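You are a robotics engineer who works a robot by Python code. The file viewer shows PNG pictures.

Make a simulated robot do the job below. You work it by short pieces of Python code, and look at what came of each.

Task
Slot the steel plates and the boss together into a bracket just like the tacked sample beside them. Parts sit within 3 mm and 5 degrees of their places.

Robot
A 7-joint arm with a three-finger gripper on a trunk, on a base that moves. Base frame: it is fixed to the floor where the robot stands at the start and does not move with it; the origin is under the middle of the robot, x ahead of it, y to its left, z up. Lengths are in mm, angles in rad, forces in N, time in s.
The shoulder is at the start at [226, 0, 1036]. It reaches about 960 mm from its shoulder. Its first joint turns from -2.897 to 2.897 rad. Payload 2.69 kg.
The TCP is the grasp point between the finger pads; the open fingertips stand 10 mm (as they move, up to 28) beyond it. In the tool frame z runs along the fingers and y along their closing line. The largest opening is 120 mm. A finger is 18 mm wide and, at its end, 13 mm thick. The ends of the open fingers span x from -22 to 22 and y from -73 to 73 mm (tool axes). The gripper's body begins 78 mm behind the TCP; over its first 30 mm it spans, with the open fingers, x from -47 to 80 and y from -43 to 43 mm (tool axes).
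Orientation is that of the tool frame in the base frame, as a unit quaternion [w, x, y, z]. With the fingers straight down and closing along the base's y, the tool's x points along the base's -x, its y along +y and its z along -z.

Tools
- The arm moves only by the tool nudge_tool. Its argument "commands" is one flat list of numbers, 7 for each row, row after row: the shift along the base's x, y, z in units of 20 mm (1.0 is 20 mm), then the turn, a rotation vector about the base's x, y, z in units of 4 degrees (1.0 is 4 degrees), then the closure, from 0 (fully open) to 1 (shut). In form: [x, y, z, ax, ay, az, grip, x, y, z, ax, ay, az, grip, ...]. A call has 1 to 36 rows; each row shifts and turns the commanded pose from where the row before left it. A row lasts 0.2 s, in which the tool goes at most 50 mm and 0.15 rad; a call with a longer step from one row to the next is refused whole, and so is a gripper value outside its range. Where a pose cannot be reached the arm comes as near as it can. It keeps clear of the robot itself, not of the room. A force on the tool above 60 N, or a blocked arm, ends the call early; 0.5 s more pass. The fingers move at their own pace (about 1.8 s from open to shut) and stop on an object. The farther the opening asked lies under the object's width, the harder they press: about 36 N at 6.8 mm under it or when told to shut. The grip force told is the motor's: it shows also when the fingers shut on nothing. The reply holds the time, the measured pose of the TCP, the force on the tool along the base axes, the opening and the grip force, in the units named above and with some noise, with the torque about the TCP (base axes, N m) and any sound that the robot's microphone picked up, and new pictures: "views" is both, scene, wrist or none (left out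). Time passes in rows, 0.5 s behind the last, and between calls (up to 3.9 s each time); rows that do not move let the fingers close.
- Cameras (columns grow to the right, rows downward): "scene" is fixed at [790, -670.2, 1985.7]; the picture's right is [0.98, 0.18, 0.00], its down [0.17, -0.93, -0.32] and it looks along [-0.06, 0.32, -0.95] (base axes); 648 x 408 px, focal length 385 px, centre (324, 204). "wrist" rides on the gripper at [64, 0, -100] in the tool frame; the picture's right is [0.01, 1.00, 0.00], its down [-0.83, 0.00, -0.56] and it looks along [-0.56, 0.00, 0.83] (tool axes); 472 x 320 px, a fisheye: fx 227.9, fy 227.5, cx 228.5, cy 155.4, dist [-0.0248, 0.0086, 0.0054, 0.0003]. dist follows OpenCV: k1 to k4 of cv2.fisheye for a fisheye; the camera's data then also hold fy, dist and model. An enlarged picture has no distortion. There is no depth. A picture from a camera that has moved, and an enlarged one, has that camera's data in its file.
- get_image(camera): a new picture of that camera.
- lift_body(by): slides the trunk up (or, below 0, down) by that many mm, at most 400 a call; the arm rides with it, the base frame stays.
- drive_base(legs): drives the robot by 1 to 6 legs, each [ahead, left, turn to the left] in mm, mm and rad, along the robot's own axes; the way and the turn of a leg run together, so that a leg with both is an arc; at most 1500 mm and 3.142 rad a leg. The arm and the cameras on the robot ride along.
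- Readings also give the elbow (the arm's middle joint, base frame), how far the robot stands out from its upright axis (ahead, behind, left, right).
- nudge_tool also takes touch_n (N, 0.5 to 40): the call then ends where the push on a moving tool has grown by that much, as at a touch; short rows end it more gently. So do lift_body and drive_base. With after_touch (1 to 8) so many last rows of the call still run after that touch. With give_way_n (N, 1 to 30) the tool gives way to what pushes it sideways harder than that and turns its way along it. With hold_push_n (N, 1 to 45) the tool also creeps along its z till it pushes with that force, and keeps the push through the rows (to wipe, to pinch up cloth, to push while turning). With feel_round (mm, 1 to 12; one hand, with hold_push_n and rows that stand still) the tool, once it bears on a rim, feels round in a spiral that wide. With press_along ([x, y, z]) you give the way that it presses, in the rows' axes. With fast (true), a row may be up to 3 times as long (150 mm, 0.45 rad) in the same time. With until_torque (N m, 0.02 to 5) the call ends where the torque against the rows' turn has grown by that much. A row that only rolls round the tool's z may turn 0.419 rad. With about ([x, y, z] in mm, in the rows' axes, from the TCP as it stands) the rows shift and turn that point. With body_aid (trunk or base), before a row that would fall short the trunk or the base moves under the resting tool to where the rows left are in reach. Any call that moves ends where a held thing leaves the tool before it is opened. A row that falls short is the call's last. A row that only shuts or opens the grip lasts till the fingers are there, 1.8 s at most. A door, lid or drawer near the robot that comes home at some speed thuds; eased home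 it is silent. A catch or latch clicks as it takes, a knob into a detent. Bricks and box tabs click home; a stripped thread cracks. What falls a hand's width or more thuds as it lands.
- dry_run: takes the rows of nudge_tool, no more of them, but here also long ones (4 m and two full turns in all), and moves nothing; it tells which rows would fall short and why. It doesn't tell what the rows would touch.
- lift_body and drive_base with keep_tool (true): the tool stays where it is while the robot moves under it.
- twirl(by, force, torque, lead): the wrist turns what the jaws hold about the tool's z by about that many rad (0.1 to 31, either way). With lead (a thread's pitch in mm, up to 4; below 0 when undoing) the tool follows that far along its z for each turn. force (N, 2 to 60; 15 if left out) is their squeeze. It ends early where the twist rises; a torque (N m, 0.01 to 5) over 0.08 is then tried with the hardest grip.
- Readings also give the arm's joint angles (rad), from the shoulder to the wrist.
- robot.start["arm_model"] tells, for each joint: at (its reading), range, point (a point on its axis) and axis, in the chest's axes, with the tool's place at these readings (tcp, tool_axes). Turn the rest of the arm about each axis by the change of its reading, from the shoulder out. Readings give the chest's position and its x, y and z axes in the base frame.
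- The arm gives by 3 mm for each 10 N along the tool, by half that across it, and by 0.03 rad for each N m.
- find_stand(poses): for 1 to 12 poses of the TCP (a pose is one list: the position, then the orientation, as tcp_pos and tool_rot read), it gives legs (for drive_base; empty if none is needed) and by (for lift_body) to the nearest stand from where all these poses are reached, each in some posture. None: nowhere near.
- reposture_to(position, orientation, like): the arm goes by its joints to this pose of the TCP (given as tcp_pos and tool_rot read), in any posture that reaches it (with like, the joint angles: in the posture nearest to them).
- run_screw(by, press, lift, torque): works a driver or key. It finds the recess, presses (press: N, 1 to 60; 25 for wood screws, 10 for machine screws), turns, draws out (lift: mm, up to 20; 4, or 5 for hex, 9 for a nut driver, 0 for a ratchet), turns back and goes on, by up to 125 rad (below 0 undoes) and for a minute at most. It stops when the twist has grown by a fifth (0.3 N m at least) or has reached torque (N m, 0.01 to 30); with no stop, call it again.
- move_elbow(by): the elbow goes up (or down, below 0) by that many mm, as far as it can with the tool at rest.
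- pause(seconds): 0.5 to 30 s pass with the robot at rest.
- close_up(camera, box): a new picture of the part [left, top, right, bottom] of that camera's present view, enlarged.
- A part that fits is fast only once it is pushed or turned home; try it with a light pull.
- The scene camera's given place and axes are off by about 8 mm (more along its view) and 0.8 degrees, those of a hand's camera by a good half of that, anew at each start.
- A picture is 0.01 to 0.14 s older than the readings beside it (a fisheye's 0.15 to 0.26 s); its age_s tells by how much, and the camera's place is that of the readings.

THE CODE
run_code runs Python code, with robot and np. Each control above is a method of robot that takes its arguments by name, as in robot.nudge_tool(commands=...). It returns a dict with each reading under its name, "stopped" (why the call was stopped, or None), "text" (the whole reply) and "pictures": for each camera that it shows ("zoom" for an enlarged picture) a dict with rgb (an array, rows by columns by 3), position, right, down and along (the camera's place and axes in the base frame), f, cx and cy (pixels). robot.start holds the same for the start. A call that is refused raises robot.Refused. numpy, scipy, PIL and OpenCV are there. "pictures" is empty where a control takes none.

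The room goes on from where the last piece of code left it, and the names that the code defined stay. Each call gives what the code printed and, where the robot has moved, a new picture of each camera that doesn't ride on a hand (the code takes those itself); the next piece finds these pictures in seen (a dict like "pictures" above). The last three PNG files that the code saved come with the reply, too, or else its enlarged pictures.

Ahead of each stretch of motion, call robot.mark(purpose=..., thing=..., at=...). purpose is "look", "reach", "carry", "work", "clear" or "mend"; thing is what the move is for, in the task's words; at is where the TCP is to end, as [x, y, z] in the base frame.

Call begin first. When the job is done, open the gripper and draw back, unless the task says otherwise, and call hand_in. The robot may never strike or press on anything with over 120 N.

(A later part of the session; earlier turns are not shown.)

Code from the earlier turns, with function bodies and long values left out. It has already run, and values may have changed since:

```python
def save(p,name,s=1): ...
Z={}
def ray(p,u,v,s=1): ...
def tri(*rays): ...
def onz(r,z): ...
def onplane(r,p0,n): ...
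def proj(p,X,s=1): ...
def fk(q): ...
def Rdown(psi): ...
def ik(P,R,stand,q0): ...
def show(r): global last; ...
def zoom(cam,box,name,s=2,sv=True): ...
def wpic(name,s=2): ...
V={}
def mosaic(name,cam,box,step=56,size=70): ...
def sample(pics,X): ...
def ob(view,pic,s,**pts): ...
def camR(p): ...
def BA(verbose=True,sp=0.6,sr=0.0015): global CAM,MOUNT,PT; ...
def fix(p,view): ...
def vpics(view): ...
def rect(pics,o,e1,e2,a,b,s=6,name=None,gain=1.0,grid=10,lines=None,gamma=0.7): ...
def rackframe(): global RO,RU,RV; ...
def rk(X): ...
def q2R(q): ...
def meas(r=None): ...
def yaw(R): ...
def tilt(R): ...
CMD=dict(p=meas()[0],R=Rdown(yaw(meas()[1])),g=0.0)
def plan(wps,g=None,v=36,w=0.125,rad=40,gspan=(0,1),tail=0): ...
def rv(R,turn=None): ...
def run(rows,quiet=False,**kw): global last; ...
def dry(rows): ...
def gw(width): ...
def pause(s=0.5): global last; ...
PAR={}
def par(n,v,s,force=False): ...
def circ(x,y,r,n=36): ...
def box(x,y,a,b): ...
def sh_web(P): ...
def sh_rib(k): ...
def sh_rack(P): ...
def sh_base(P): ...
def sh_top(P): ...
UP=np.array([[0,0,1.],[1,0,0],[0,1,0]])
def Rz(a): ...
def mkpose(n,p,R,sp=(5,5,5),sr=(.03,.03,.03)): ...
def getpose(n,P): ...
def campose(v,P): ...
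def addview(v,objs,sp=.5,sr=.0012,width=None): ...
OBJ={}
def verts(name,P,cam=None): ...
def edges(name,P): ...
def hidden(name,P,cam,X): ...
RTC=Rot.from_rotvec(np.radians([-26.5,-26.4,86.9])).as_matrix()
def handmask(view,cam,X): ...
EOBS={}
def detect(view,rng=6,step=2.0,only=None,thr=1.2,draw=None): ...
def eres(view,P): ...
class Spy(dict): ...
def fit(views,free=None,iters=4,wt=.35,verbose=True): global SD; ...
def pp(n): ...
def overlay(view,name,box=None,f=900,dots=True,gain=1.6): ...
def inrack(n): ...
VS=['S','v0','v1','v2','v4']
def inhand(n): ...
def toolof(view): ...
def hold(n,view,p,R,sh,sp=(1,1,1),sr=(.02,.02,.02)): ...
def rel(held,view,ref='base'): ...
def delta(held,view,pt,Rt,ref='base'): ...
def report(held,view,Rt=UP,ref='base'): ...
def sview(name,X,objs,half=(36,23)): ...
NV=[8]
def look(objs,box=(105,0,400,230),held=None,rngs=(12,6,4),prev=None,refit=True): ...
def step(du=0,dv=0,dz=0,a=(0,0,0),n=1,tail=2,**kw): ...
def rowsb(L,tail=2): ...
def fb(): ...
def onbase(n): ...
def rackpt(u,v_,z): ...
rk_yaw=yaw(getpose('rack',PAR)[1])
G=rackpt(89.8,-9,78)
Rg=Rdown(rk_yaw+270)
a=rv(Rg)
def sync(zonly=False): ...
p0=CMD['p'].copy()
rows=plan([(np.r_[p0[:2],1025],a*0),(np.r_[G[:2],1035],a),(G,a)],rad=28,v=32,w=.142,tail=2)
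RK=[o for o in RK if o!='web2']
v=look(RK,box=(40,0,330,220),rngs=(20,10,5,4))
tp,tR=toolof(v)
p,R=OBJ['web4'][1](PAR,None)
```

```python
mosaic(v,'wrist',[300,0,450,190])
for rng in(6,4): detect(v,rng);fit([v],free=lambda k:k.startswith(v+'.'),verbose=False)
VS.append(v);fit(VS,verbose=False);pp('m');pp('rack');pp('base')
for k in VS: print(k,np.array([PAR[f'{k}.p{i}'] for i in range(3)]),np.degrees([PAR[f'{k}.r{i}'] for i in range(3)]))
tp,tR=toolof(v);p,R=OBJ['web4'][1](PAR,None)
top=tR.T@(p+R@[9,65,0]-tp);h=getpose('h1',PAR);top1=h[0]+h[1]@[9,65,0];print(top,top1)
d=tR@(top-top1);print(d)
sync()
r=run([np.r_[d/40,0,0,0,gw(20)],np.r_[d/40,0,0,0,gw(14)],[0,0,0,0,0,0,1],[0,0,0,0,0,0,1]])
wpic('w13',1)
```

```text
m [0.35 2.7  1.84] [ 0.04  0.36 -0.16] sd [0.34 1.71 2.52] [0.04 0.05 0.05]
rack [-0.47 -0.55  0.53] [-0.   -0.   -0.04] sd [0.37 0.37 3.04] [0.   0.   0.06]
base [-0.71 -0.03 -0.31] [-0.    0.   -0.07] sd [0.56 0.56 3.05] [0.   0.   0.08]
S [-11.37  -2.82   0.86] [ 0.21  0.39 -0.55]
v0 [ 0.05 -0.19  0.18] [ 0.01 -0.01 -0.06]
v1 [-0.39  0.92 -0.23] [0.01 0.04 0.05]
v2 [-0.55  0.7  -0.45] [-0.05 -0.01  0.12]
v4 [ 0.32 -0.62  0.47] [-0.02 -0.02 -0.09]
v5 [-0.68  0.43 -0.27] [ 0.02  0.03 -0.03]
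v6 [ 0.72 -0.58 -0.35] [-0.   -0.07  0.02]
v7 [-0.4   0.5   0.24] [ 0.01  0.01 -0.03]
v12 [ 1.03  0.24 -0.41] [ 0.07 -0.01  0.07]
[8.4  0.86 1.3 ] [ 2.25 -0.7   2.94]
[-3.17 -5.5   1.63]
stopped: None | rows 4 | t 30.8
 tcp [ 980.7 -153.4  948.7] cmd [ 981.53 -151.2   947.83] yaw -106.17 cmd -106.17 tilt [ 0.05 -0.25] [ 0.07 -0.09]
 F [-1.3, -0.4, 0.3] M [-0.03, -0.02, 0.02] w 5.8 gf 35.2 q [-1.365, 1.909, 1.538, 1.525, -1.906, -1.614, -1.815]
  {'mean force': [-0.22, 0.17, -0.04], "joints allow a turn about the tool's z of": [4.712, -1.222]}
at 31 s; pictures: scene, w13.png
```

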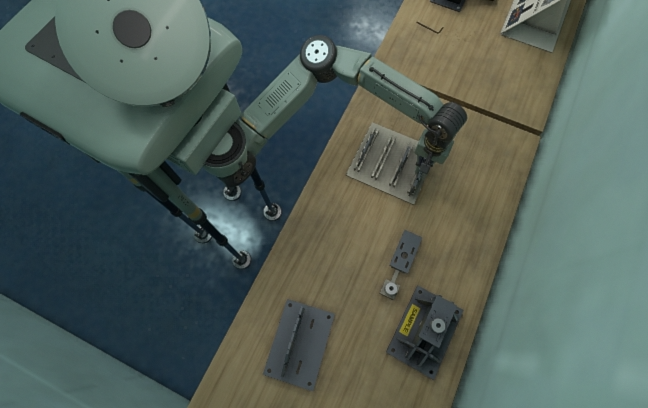

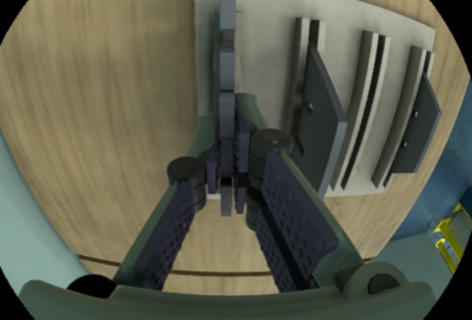

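```python
p,R=getpose('h1',PAR);mkpose('h2',p,R,sp=(3,2,1),sr=(.02,.02,.02));OBJ['h2']=(sh_web,inhand('h2'))
RK=[o for o in RK if o!='web4'];prev=v
v=f'v{NV[0]}';NV[0]+=1;mosaic(v,'wrist',[185,0,450,220]);addview(v,RK+['h2'],sp=1,sr=.002)
for i in range(3): PAR[f'{v}.p{i}']=PAR[f'{prev}.p{i}']
for rng in(14,8,4): detect(v,rng,only=RK);fit([v],free=lambda k:k.startswith(v+'.'),verbose=False)
p,R=OBJ['web4'][1](PAR,None);tp,tR=toolof(v);h=getpose('h1',PAR);print(tR.T@(p-tp),h[0])
top=tR.T@(p+R@[9,65,0]-tp);top[1]=top1[1]
mkpose('h2',top-h[1]@[9,65,0],h[1],sp=(3,2,1),sr=(.02,.02,.02))
for rng in(10,6,4): detect(v,rng);fit([v],free=lambda k:k.startswith((v+'.','h2.')))
pp('h2');print(getpose('h2',PAR))
overlay(v,'a',verts('rib3',PAR).tolist()+verts('h2',PAR,CAM[v]).tolist())
b,B=getpose('base',PAR)
sview('S13',b+B@[0,0,30],['base','W1'],half=(60,48))
for rng in(12,6,4): detect('S13',rng);fit(['S13'],free=lambda k:k.startswith('W1.'))
pp('W1');overlay('S13','b',verts('base',PAR),gain=2)
```

```text
[-8.26 -0.83 68.2 ] [-6.7  -0.36 67.95]
v13 [ 1.16 -0.35 -0.67] [-0.01 -0.11  0.01] {'rack': (189, 0.08), 'rib1': (155, 0.09), 'rib3': (165, 0.97), 'h2': (192, 0.91)}
v13 [ 1.16 -0.35 -0.68] [-0.01 -0.1   0.02] {'rack': (192, 0.07), 'rib1': (155, 0.09), 'rib3': (165, 0.96), 'h2': (188, 0.84)}
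v13 [ 1.16 -0.35 -0.68] [-0.01 -0.1   0.01] {'rack': (192, 0.08), 'rib1': (155, 0.09), 'rib3': (163, 0.95), 'h2': (174, 0.68)}
h2 [ 0.24 -0.05 -0.21] [0.26 0.06 0.16] sd [0.32 0.17 0.2 ] [0.13 0.06 0.19]
(array([-8.03, -0.57, 68.24]), array([[ 1., -0., -0.],
       [ 0., -0.,  1.],
       [-0., -1., -0.]]))
S13 [0. 0. 0.] [0. 0. 0.] {'base': (410, 0.09), 'W1': (265, 0.24)}
S13 [0. 0. 0.] [0. 0. 0.] {'base': (393, 0.07), 'W1': (268, 0.24)}
S13 [0. 0. 0.] [0. 0. 0.] {'base': (395, 0.07), 'W1': (268, 0.24)}
W1 [ 0.    0.01 -0.4 ] [ 0.18 -0.   -0.  ] sd [0.37 0.2  0.25] [0.22 0.09 0.11]
at 31 s; pictures: a.png, b.png
```

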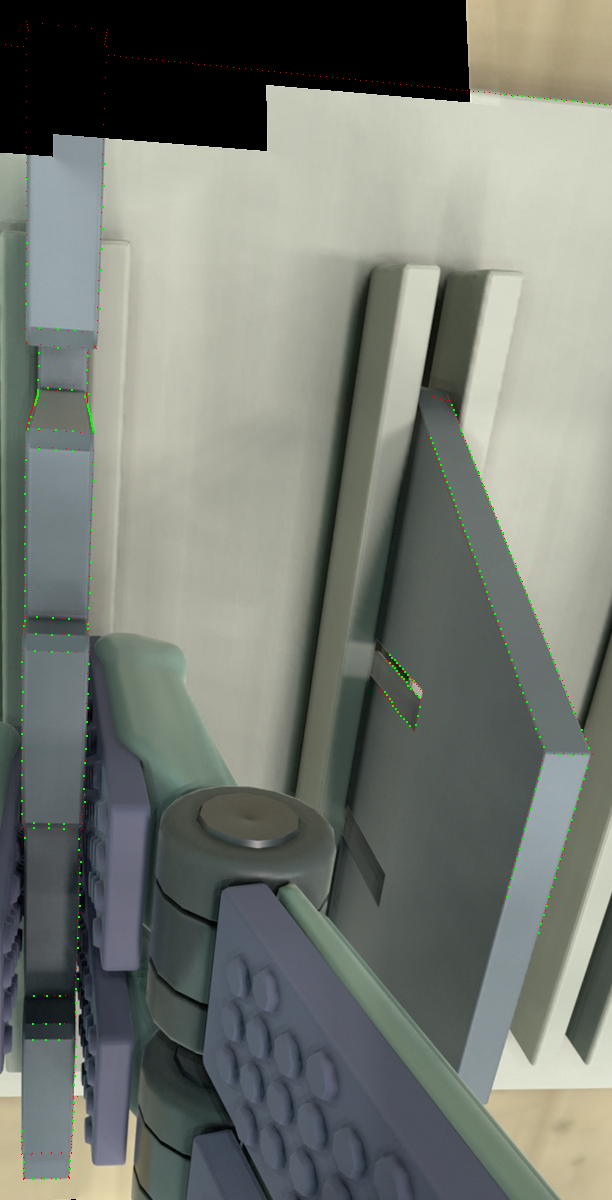

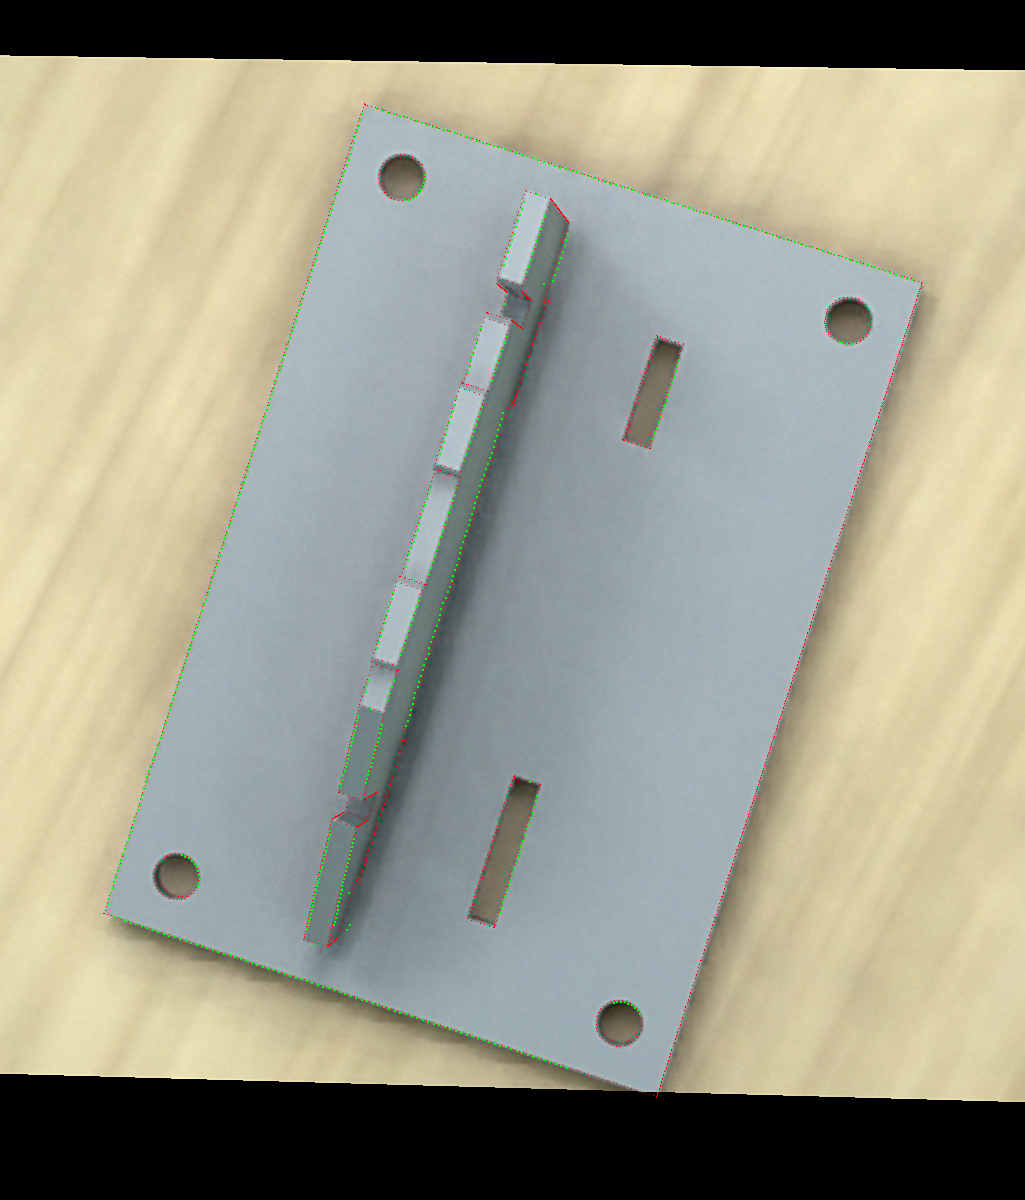

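```python
q=fix(Z['w5'],'v5');tp,tR=toolof('v5')
def tl(uv,x): return tR.T@(onplane(ray(q,*uv,2),tp+tR[:,0]*x,tR[:,0])-tp)
print('knuckle',[tl(uv,13) for uv in[(372,331),(335,335),(408,335),(372,312)]])
print('finger back',[tl(uv,12) for uv in[(373,312),(392,270),(398,238),(433,230),(417,322)]])
p,R=OBJ['h2'][1](PAR,CAM[v]);b,B=getpose('base',PAR)
d,a=delta('h2',v,[18,0,15],UP);print(d,a)
sync();p0=CMD['p'].copy();tgt=p0+d
rows=plan([(np.r_[p0[:2],1062],a*0),(np.r_[tgt[:2],1062],a),(tgt,a)],rad=35,v=32,w=.14,tail=2)
print(len(rows));dry(rows)
print(np.round(np.cumsum(rows[:,:6]*[20,20,20,4,4,4],0)[[0,1,2,3,4,5,-9,-8,-7,-6,-5,-4,-3]]+np.r_[p0,0,0,0],1))
```

```text
knuckle [array([ 13.  , -16.13, -30.67]), array([ 13.  , -23.2 , -32.09]), array([ 13.  ,  -9.07, -31.84]), array([ 13.  , -17.15, -24.15])]
finger back [array([ 12.  , -17.27, -22.66]), array([ 12.  , -15.5 ,  -4.54]), array([ 12.  , -16.18,  13.98]), array([12.  , -6.77, 19.35]), array([ 12.  ,  -7.83, -26.17])]
[-251.67 -536.63    9.71] [  -0.24   -0.16 -171.23]
31
every row is in reach
[[ 980.7 -153.4  960.9    0.     0.     0. ]
 [ 980.7 -153.4  985.4    0.     0.     0. ]
 [ 980.7 -153.4 1017.1    0.     0.     0. ]
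 [ 978.6 -157.8 1048.1   -0.    -0.    -1.4]
 [ 967.9 -180.8 1061.8   -0.    -0.    -8.7]
 [ 956.2 -205.7 1062.    -0.    -0.   -16.7]
 [ 757.1 -630.1 1062.    -0.2   -0.1 -152.1]
 [ 745.4 -655.  1062.    -0.2   -0.1 -160.1]
 [ 733.8 -679.9 1055.3   -0.2   -0.2 -168. ]
 [ 729.  -690.  1026.9   -0.2   -0.2 -171.2]
 [ 729.  -690.   995.1   -0.2   -0.2 -171.2]
 [ 729.  -690.   970.6   -0.2   -0.2 -171.2]
 [ 729.  -690.   958.4   -0.2   -0.2 -171.2]]
at 31 s; pictures: scene
```

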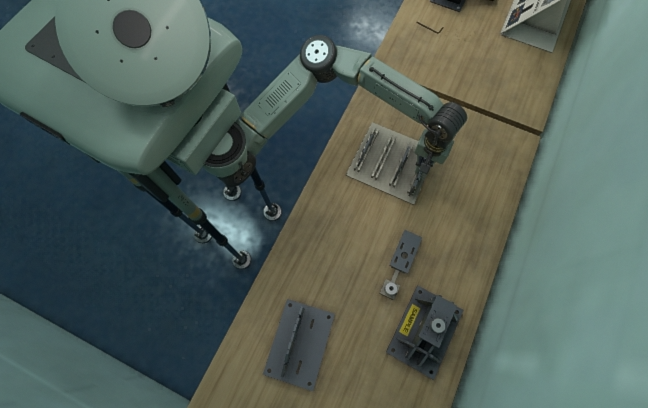

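```python
tgt[2]+=1
robot.mark(purpose='carry',thing='second web plate',at=[float(tgt[0]),float(tgt[1]),944])
rows=plan([(np.r_[p0[:2],1062],a*0),(np.r_[tgt[:2],1062],a),(tgt,a)],rad=35,v=32,w=.14,tail=2)
r=run(rows);fb()
v=look(['h2','base','W1'],held='h2',prev='v9',box=(110,0,330,220),rngs=(20,12,6,4));p,R=report('h2',v);pp('h2')
for s in(58,-58): print('tab',p+R@[s,-10,0])
wpic('w14');overlay(v,'a',verts('base',PAR))
```

```text
stopped: None | rows 31 | t 37.1
 tcp [ 726.8 -689.5  956.5] cmd [ 729.03 -690.03  959.41] yaw 82.78 cmd 82.60 tilt [-0.14  0.33] [-0.2   0.39]
 F [0.0, 0.2, -6.3] M [-0.01, 0.01, 0.0] w 5.8 gf 35.9 q [-0.253, 1.792, 1.367, 1.695, -1.824, -1.738, -0.141]
  {'mean force': [0.09, -0.43, -6.2], "joints allow a turn about the tool's z of": [3.142, -2.967]}
 F(u,v,z) [ 0.14 -0.42 -6.2 ] M [-0.01  0.01  0.  ]
v14 [ 0.28 -1.21 -0.53] [-0.02  0.12 -0.08] {'h2': (188, 0.67), 'base': (303, 0.15), 'W1': (292, 0.4)}
v14 rel [17.4   0.9  11.63] rot(u,v,z) [0.   0.48 0.16]
h2 [-0.14 -0.15 -0.37] [ 0.6   0.07 -0.03] sd [0.27 0.15 0.18] [0.12 0.06 0.17]
tab [17.15 58.9   1.63]
tab [ 17.48 -57.1    1.62]
at 37 s; pictures: scene, w14.png, a.png
```

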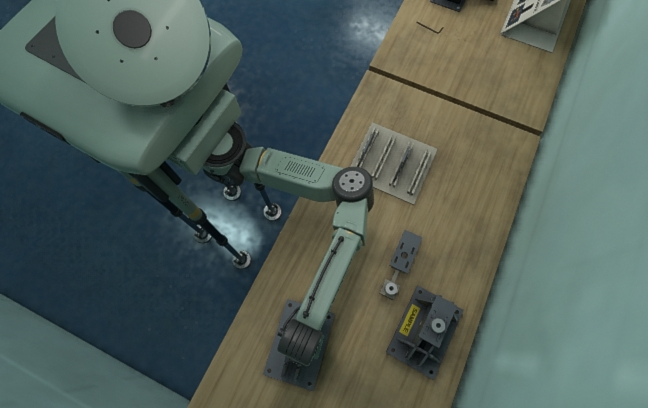

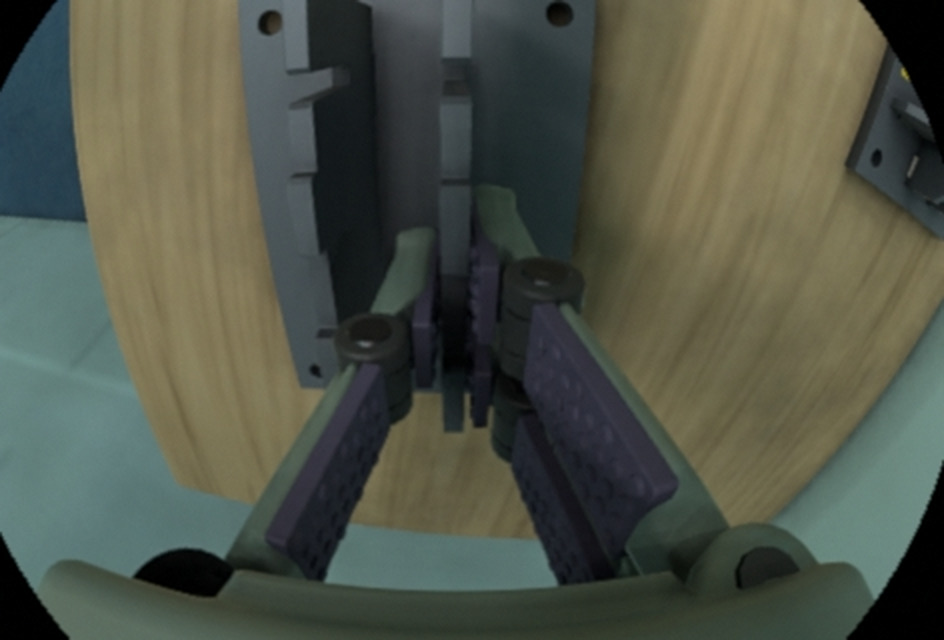

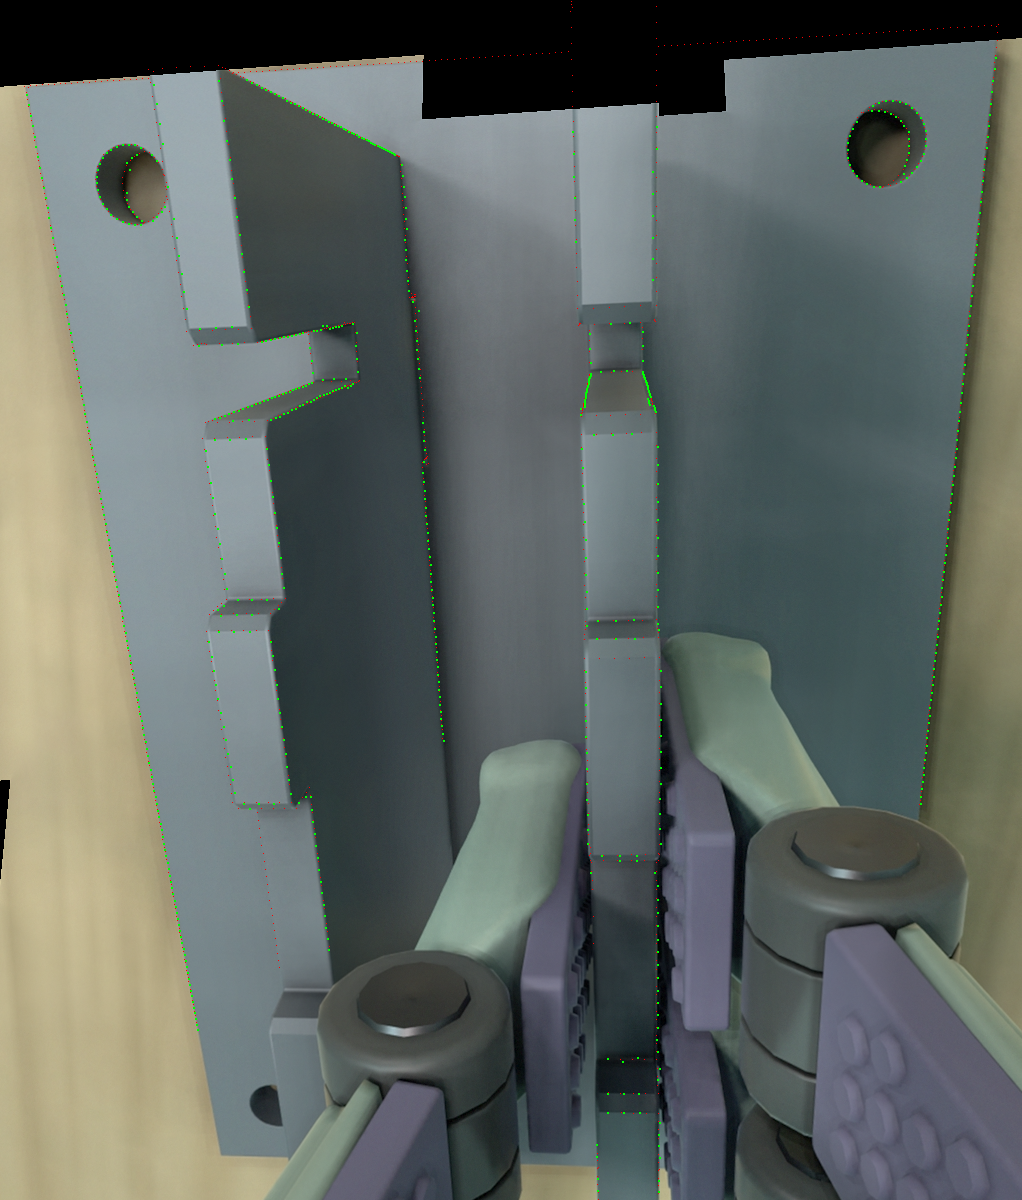

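```python
sync()
rows=rowsb([(0,-0.7,-1.4),(-0.1,0,-1.4),(-0.3,0,-0.8),(-0.3,0,-0.6)]);rows[0][5]=-0.15/4
r=run(rows);fb()
v=look(['h2','base','W1'],held='h2',prev=v,box=(120,0,310,220));p,R=report('h2',v)
for s in(58,-58): print('tab',p+R@[s,-10,0])
wpic('w8',1)
```

```text
stopped: None | rows 6 | t 38.4
 tcp [ 726.5 -692.3  952.9] cmd [ 726.02 -690.11  952.3 ] yaw 82.78 cmd 82.63 tilt [-0.14  0.33] [-0.14  0.33]
 F [0.2, -0.3, -6.2] M [0.01, -0.01, 0.02] w 5.8 gf 35.8 q [-0.248, 1.789, 1.37, 1.691, -1.819, -1.737, -0.143]
  {'mean force': [-0.16, -0.31, -6.3], "joints allow a turn about the tool's z of": [3.142, -2.967]}
 F(u,v,z) [-0.12 -0.33 -6.3 ] M [ 0.01 -0.01  0.02]
v15 [-0.02 -0.65 -1.39] [-0.03  0.1  -0.01] {'h2': (185, 0.41), 'base': (300, 0.17), 'W1': (276, 0.51)}
v15 rel [16.74 -0.89  9.09] rot(u,v,z) [0.   0.57 0.11]
tab [16.53 57.11 -0.9 ]
tab [ 16.75 -58.89  -0.91]
at 38 s; pictures: scene, w8.png
```

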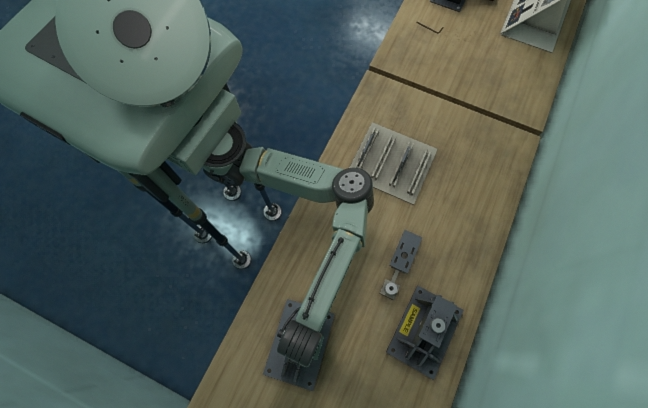

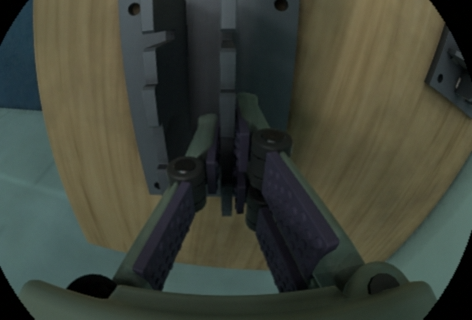

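```python
r=run(rowsb([(0.2,0.4,-2.0),(0,0,-3),(0,0,-3),(0,0,-2),(0,0,-1.5)]),touch_n=12);fb()
v=look(['h2','base','W1'],held='h2',prev=v,box=(120,0,310,220));p,R=report('h2',v)
for s in(58,-58): print('tab',p+R@[s,-10,0])
wpic('w8',1)
```

```text
stopped: None | rows 7 | t 40.0
 tcp [ 726.7 -690.7  944.6] cmd [ 726.27 -689.73  940.8 ] yaw 82.78 cmd 82.63 tilt [-0.31  0.18] [-0.14  0.33]
 F [0.1, -4.0, -3.3] M [-0.01, -0.05, -0.05] w 5.8 gf 35.7 q [-0.258, 1.785, 1.386, 1.707, -1.813, -1.714, -0.143]
  {'mean force': [0.01, -3.2, -2.5], "joints allow a turn about the tool's z of": [3.142, -2.967]}
 F(u,v,z) [ 0.41 -3.17 -2.5 ] M [-0.   -0.05 -0.05]
v16 [ 0.63 -0.08 -0.1 ] [ 0.02  0.05 -0.04] {'h2': (185, 0.44), 'base': (278, 0.18), 'W1': (263, 0.57)}
v16 rel [16.98  0.2   0.29] rot(u,v,z) [-0.18  0.41  0.04]
tab [16.86 58.17 -9.9 ]
tab [ 16.95 -57.83  -9.53]
at 40 s; pictures: scene, w8.png
```

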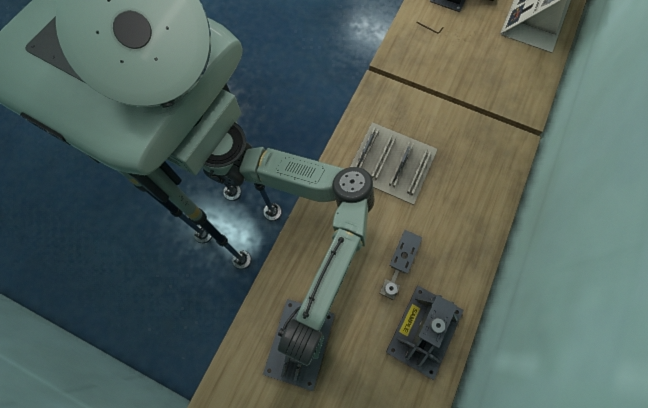

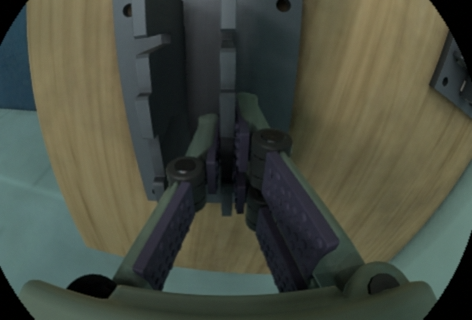

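```python
def tray(pic,uv,s):
    o,d=ray(pic,*uv,s);return RTC@(camR(pic).T@d)
for name,pts in [('w4c',{9:(200,226),-9:(222,420),22:(722,77),4:(692,292),-4:(692,366),-22:(668,543)})]:
    A=[];bb=[]
    for x,uv in pts.items():
        d=tray(Z[name],uv,2);k=d[0]/d[2];A.append([1,-k]);bb.append(64+100*k-x)   # xc+x = 64+k(z+100)
    s,res,_,_=np.linalg.lstsq(np.array(A),np.array(bb),rcond=None);print(name,'xc,ztip',s,np.array(A)@s-bb)
zoom('wrist',[195,85,275,220],'f1')
b,B=getpose('base',PAR)
mkpose('W2',[17,0,0],UP,sp=(.4,.2,.4),sr=(.04,.002,.002));OBJ['W2']=(sh_web,onbase('W2'))
print(toolof(v)[0],meas()[0],toolof('v13')[0],V['v13']['read']['tcp_pos'])
```

```text
w4c xc,ztip [ 3.7  18.51] [-0.31  0.07  0.16  0.45 -0.52  0.15]
[ 727.69 -693.64  943.48] [ 726.7 -690.7  944.6] [ 982.04 -149.27  948.28] [980.7, -153.4, 948.7]
at 40 s; pictures: f1.png
```

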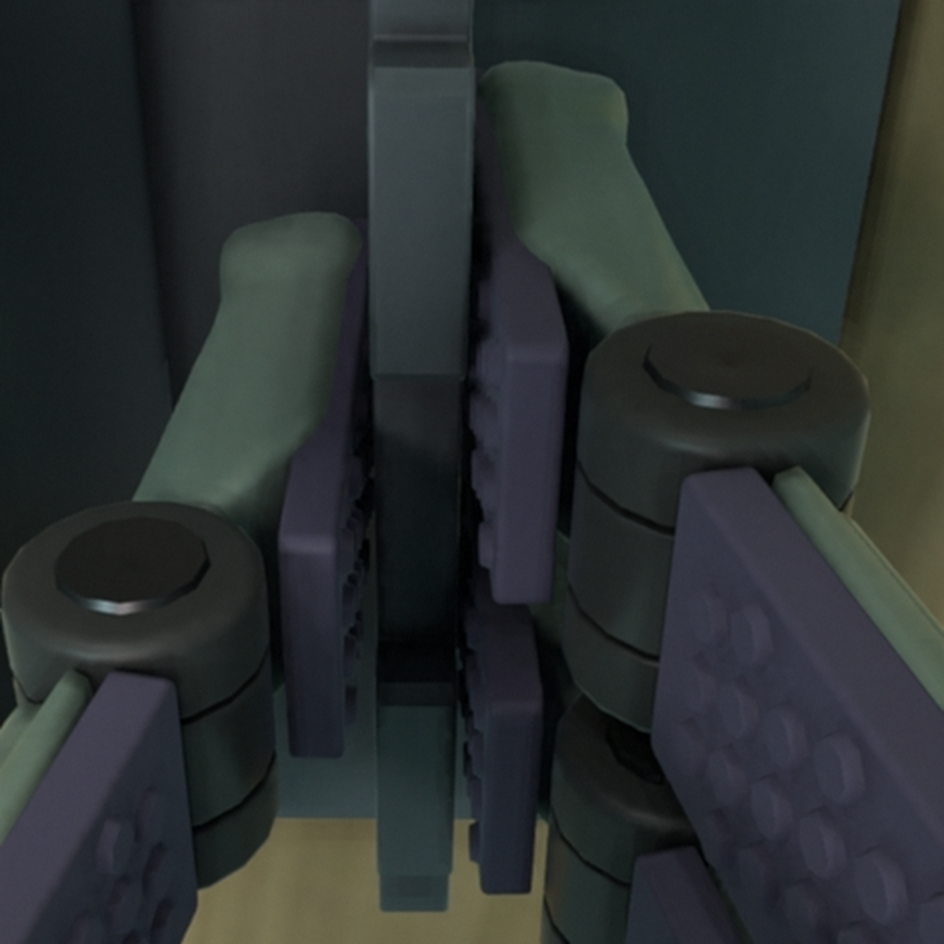

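```python
robot.mark(purpose='clear',thing='second web plate',at=[727,-691,1010])
r=run([[0,0,0,0,0,0,gw(16)]])
sync();p0=CMD['p'].copy()
rk_yaw=yaw(getpose('rack',PAR)[1])
G=rackpt(30.2,0,80.3+6.5);a=rv(Rdown(rk_yaw+90));print(G,a)
robot.mark(purpose='reach',thing='tall cross rib plate',at=[float(x) for x in G])
rows=plan([(np.r_[p0[:2],1020],a*0),(np.r_[G[:2],1020],a),(G,a)],g=gw(22),gspan=(.3,.6),rad=28,v=38,tail=2)
r=run(rows)
wpic('w17')
v=look(RK,box=(60,0,330,220),rngs=(20,10,5,4),prev='v5')
tp,tR=toolof(v);p,R=OBJ['rib3'][1](PAR,None);print(tR.T@(p+R@[0,80.3,0]-tp),np.round(tR.T@R,4).tolist())
overlay(v,'a',verts('rib3',PAR).tolist()+verts('rib1',PAR).tolist())
```

```text
stopped: None | rows 1 | t 41.0
 tcp [ 727.2 -689.8  943.9] cmd [ 726.27 -689.73  940.8 ] yaw 82.87 cmd 82.63 tilt [-0.14  0.33] [-0.14  0.33]
 F [0.0, -0.2, 0.0] M [0.02, 0.03, 0.0] w 16.3 gf 0.0 q [-0.257, 1.785, 1.386, 1.705, -1.815, -1.717, -0.145]
  {'mean force': [0.24, -0.47, -1.98], "joints allow a turn about the tool's z of": [3.142, -2.967]}
[ 927.27 -124.82  957.13] [ 0.12 -0.34 -8.85]
stopped: None | rows 23 | t 45.7
 tcp [ 928.  -126.2  954.5] cmd [ 927.27 -124.82  957.13] yaw 73.90 cmd 74.01 tilt [-0.05 -0.32] [-0. -0.]
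 F [-0.2, 0.1, 0.3] M [-0.02, 0.01, -0.02] w 20.7 gf 0.0 q [-1.518, 1.792, 1.363, 1.696, -1.819, -1.738, 1.278]
  {'mean force': [0.49, -0.15, -0.28], "joints allow a turn about the tool's z of": [1.745, -1.92]}
v17 [ 1.24  0.18 -0.12] [ 0.03  0.05 -0.02] {'rack': (204, 0.12), 'rib1': (164, 0.14), 'rib3': (140, 0.61)}
[ 2.65 -2.89  3.42] [[1.0, -0.0002, -0.0063], [0.0063, 0.0071, 1.0], [-0.0002, -1.0, 0.0071]]
at 46 s; pictures: scene, w17.png, a.png
```

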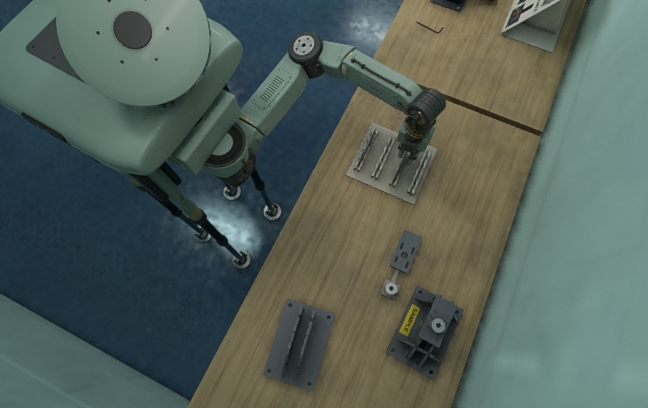

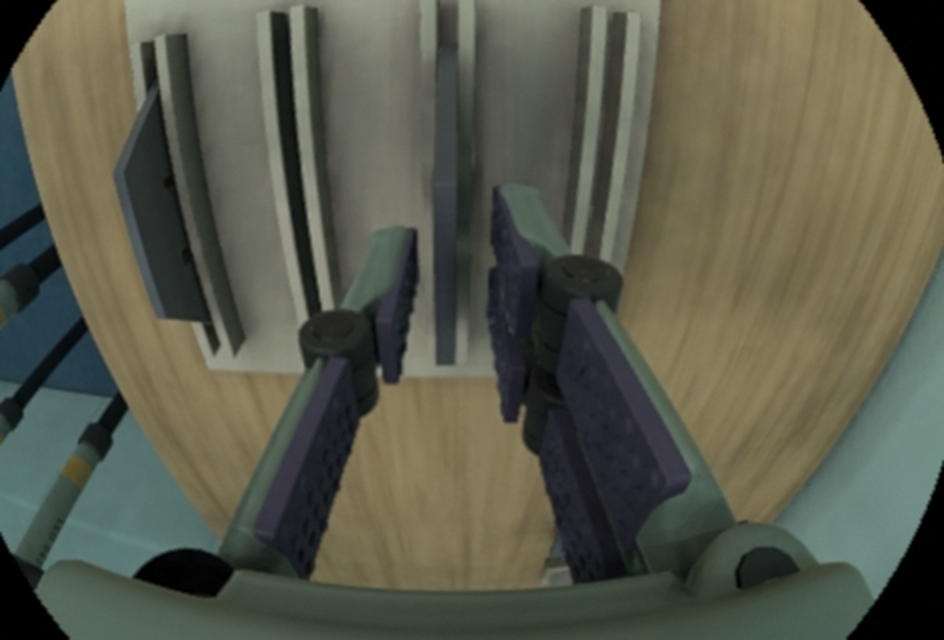

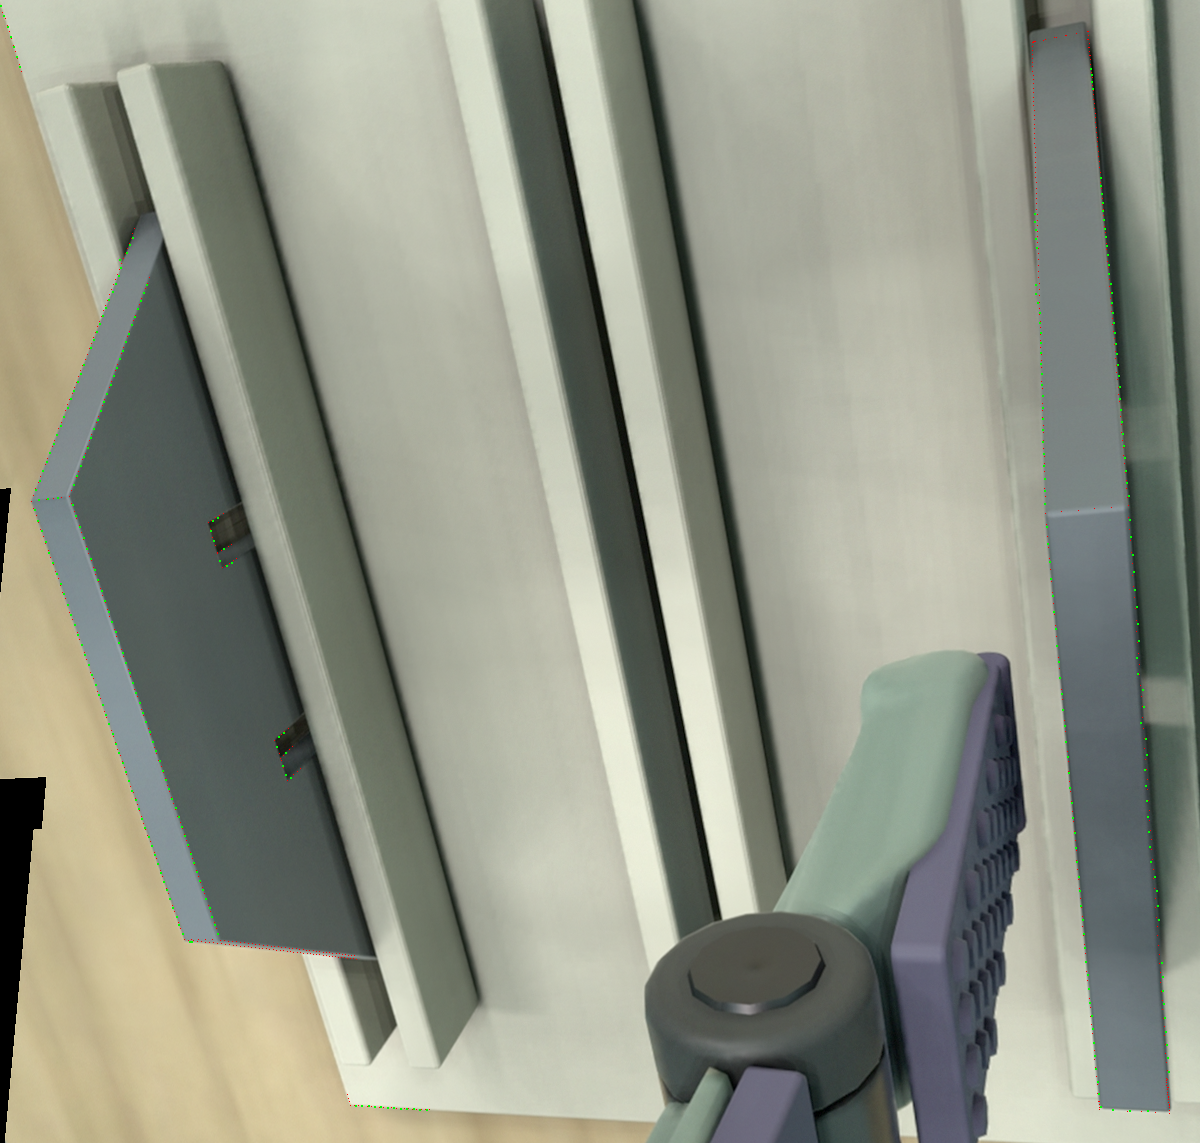

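```python
def sh_rib(k):
    def f(P):
        L,H,T,s,w,g,lo=P[k+'L'],P[k+'H'],P[k+'T'],P[k+'s'],P['sw'],P['g'],P[k+'lo']
        return [np.array([(-L,0),(-g-w,0),(-g-w,s),(-g+w,s),(-g+w,0),(g-w,0),(g-w,s),(g+w,s),(g+w,0),(L,0),(L,lo),(T,H),(-T,H),(-L,lo)])],(-P['t']/2,P['t']/2)
    return f
for k in('r1','r3'): par(k+'L',60,1);par(k+'lo',15,2)
OBJ['rib1']=(sh_rib('r1'),OBJ['rib1'][1]);OBJ['rib3']=(sh_rib('r3'),OBJ['rib3'][1])
EOBS['v13'].pop('h2',None);V['v13']['objs']=RK+['h2']
VS+=['v13',v]
for it in range(2):
    for k in VS:
        if 'rib3' in V[k]['objs']:
            old=EOBS[k];detect(k,7 if it==0 else 4,only=['rib1','rib3']);old.update(EOBS[k]);EOBS[k]=old
    fit(VS,verbose=it==1,iters=3)
pp('m');pp('rib3');pp('rib1');print({k:round(float(x),2) for k,x in PAR.items() if k[:2] in('r1','r3')})
tp,tR=toolof(v);p,R=OBJ['rib3'][1](PAR,None);top=tR.T@(p+R@[0,PAR['r3H'],0]-tp);print(top)
d=tR@(top-[3.7,-0.6,6]);print(d);sync()
r=run([np.r_[d/40,0,0,0,gw(18)],np.r_[d/40,0,0,0,gw(13)],[0,0,0,0,0,0,1],[0,0,0,0,0,0,1]])
wpic('w18')
```

```text
S [-11.5   -2.7    0.68] [ 0.21  0.39 -0.54] {'rack': (433, 0.11), 'rib1': (112, 0.18), 'web2': (221, 0.18), 'rib3': (52, 1.5), 'web4': (211, 0.28), 'base': (439, 0.08), 'top': (177, 0.15)}
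v0 [ 0.01 -0.16  0.14] [ 0.01 -0.01 -0.06] {'rack': (156, 0.44), 'rib1': (24, 0.27), 'web2': (47, 0.24), 'rib3': (33, 0.22), 'web4': (73, 0.11), 'top': (149, 0.28)}
v1 [-0.51  1.06 -0.23] [0.01 0.04 0.05] {'rack': (574, 0.18), 'rib1': (194, 0.2), 'web2': (443, 0.24), 'rib3': (245, 0.3), 'web4': (408, 0.16), 'top': (30, 0.18)}
v2 [-0.65  0.83 -0.41] [-0.03 -0.01  0.13] {'rack': (271, 0.07), 'rib1': (141, 0.23), 'web2': (259, 0.24), 'rib3': (216, 0.18), 'web4': (310, 0.34), 'base': (625, 0.1), 'top': (507, 0.15)}
v4 [ 0.2  -0.68  0.49] [-0.03 -0.02 -0.09] {'rack': (247, 0.18), 'rib1': (120, 0.35), 'web2': (252, 0.77), 'rib3': (156, 0.31), 'web4': (271, 0.18)}
v5 [-0.8   0.37 -0.22] [ 0.01  0.03 -0.03] {'rack': (123, 0.12), 'rib1': (153, 0.22), 'rib3': (168, 0.27), 'web4': (303, 0.19)}
v6 [ 0.69 -0.59 -0.31] [-0.   -0.07  0.02] {'h1': (195, 0.4), 'base': (206, 0.08), 'top': (471, 0.11)}
v7 [-0.4   0.51  0.29] [ 0.01  0.01 -0.03] {'h1': (163, 0.53), 'base': (417, 0.19)}
v12 [ 0.68  0.38 -0.34] [0.07 0.01 0.07] {'rack': (236, 0.1), 'rib1': (154, 0.1), 'rib3': (160, 0.88), 'web4': (246, 0.64)}
v13 [ 0.77 -0.18 -0.57] [-0.01 -0.1   0.01] {'rack': (192, 0.08), 'rib1': (154, 0.09), 'rib3': (161, 0.82)}
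v17 [ 1.05  0.13 -0.05] [ 0.03  0.03 -0.01] {'rack': (204, 0.1), 'rib1': (163, 0.14), 'rib3': (136, 0.64)}
m [0.24 2.61 1.87] [ 0.04  0.35 -0.17] sd [0.3  1.7  2.52] [0.03 0.04 0.05]
rib3 [-0.07  0.01  0.13] [-0.01 -0.11 -0.01] sd [0.07 0.05 0.09] [0.07 0.05 0.05]
rib1 [-0.01  0.01 -0.04] [-0.01  0.   -0.01] sd [0.07 0.05 0.15] [0.16 0.06 0.05]
{'r1H': 50.41, 'r1T': 31.97, 'r1s': 26.09, 'r3H': 80.23, 'r3T': 28.01, 'r3s': 41.28, 'r1L': 59.98, 'r1lo': 14.96, 'r3L': 60.43, 'r3lo': 15.49}
[ 2.67 -2.88  3.44]
[-2.49 -0.37  2.54]
stopped: None | rows 4 | t 47.3
 tcp [ 925.5 -125.6  957.3] cmd [ 925.51 -126.57  957.04] yaw 73.90 cmd 73.90 tilt [-0.21 -0.3 ] [-0.05 -0.32]
 F [-0.1, -0.4, -0.1] M [-0.01, 0.0, 0.02] w 6.5 gf 35.2 q [-1.527, 1.794, 1.354, 1.702, -1.824, -1.744, 1.278]
  {'mean force': [0.25, 0.43, 0.26], "joints allow a turn about the tool's z of": [1.745, -1.92]}
at 47 s; pictures: scene, w18.png
```

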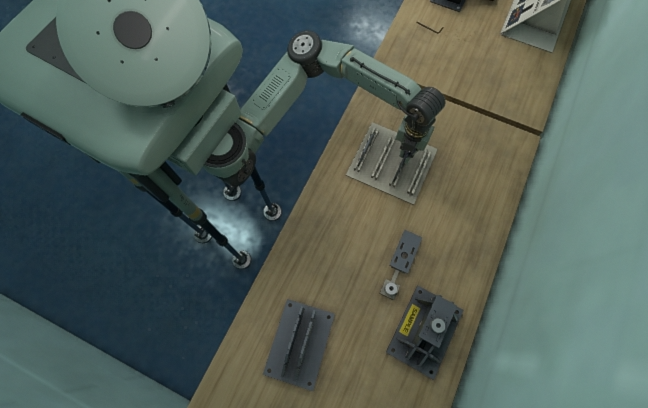

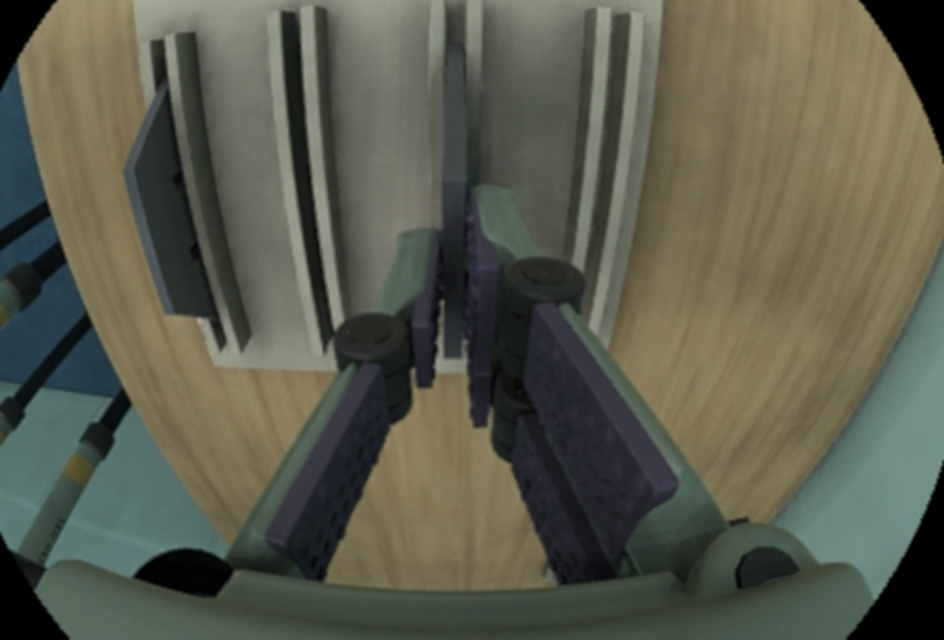

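```python
def grabfit(n,src_,others,sh,prev,box=(60,0,300,200),ytop=-0.6,H=80):
    v=f'v{NV[0]}';NV[0]+=1;mosaic(v,'wrist',list(box));addview(v,others+[src_],sp=1,sr=.002)
    for i in range(3): PAR[f'{v}.p{i}']=PAR[f'{prev}.p{i}'];PAR[f'{v}.r{i}']=PAR[f'{prev}.r{i}']
    for rng in(14,8,4): detect(v,rng,only=others);fit([v],free=lambda k:k.startswith(v+'.'),verbose=False)
    p,R=OBJ[src_][1](PAR,None);hold(n,v,p,R,sh,sp=(.4,.3,1.5),sr=(.02,.02,.004));V[v]['objs']=others+[n]
    for rng in(12,6,4): detect(v,rng);fit([v],free=lambda k:k.startswith((v+'.',n+'.')),verbose=rng==4)
    pp(n);h=getpose(n,PAR);print('top in hand',h[0]+h[1]@[0,H,0],np.round(h[1],4).tolist());return v
RK=[o for o in RK if o!='rib3']
v=grabfit('h3','rib3',RK,sh_rib('r3'),v)
overlay(v,'a',verts('h3',PAR,CAM[v]))
overlay('v12','b',verts('rib3',PAR),gain=2.2);overlay('S','c',verts('rib3',PAR),gain=2.2)
```

```text
v18 [-0.65 -0.19 -1.18] [-0.   -0.06 -0.02] {'rack': (107, 0.09), 'rib1': (178, 0.15), 'h3': (124, 0.52)}
h3 [0.13 0.05 0.11] [-0.41  0.01 -0.04] sd [0.29 0.26 0.25] [0.18 0.11 0.21]
top in hand [ 2.76 -0.6   7.11] [[1.0, 0.0007, -0.0059], [0.0059, 0.0016, 1.0], [0.0007, -1.0, 0.0016]]
at 47 s; pictures: a.png, b.png, c.png
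```

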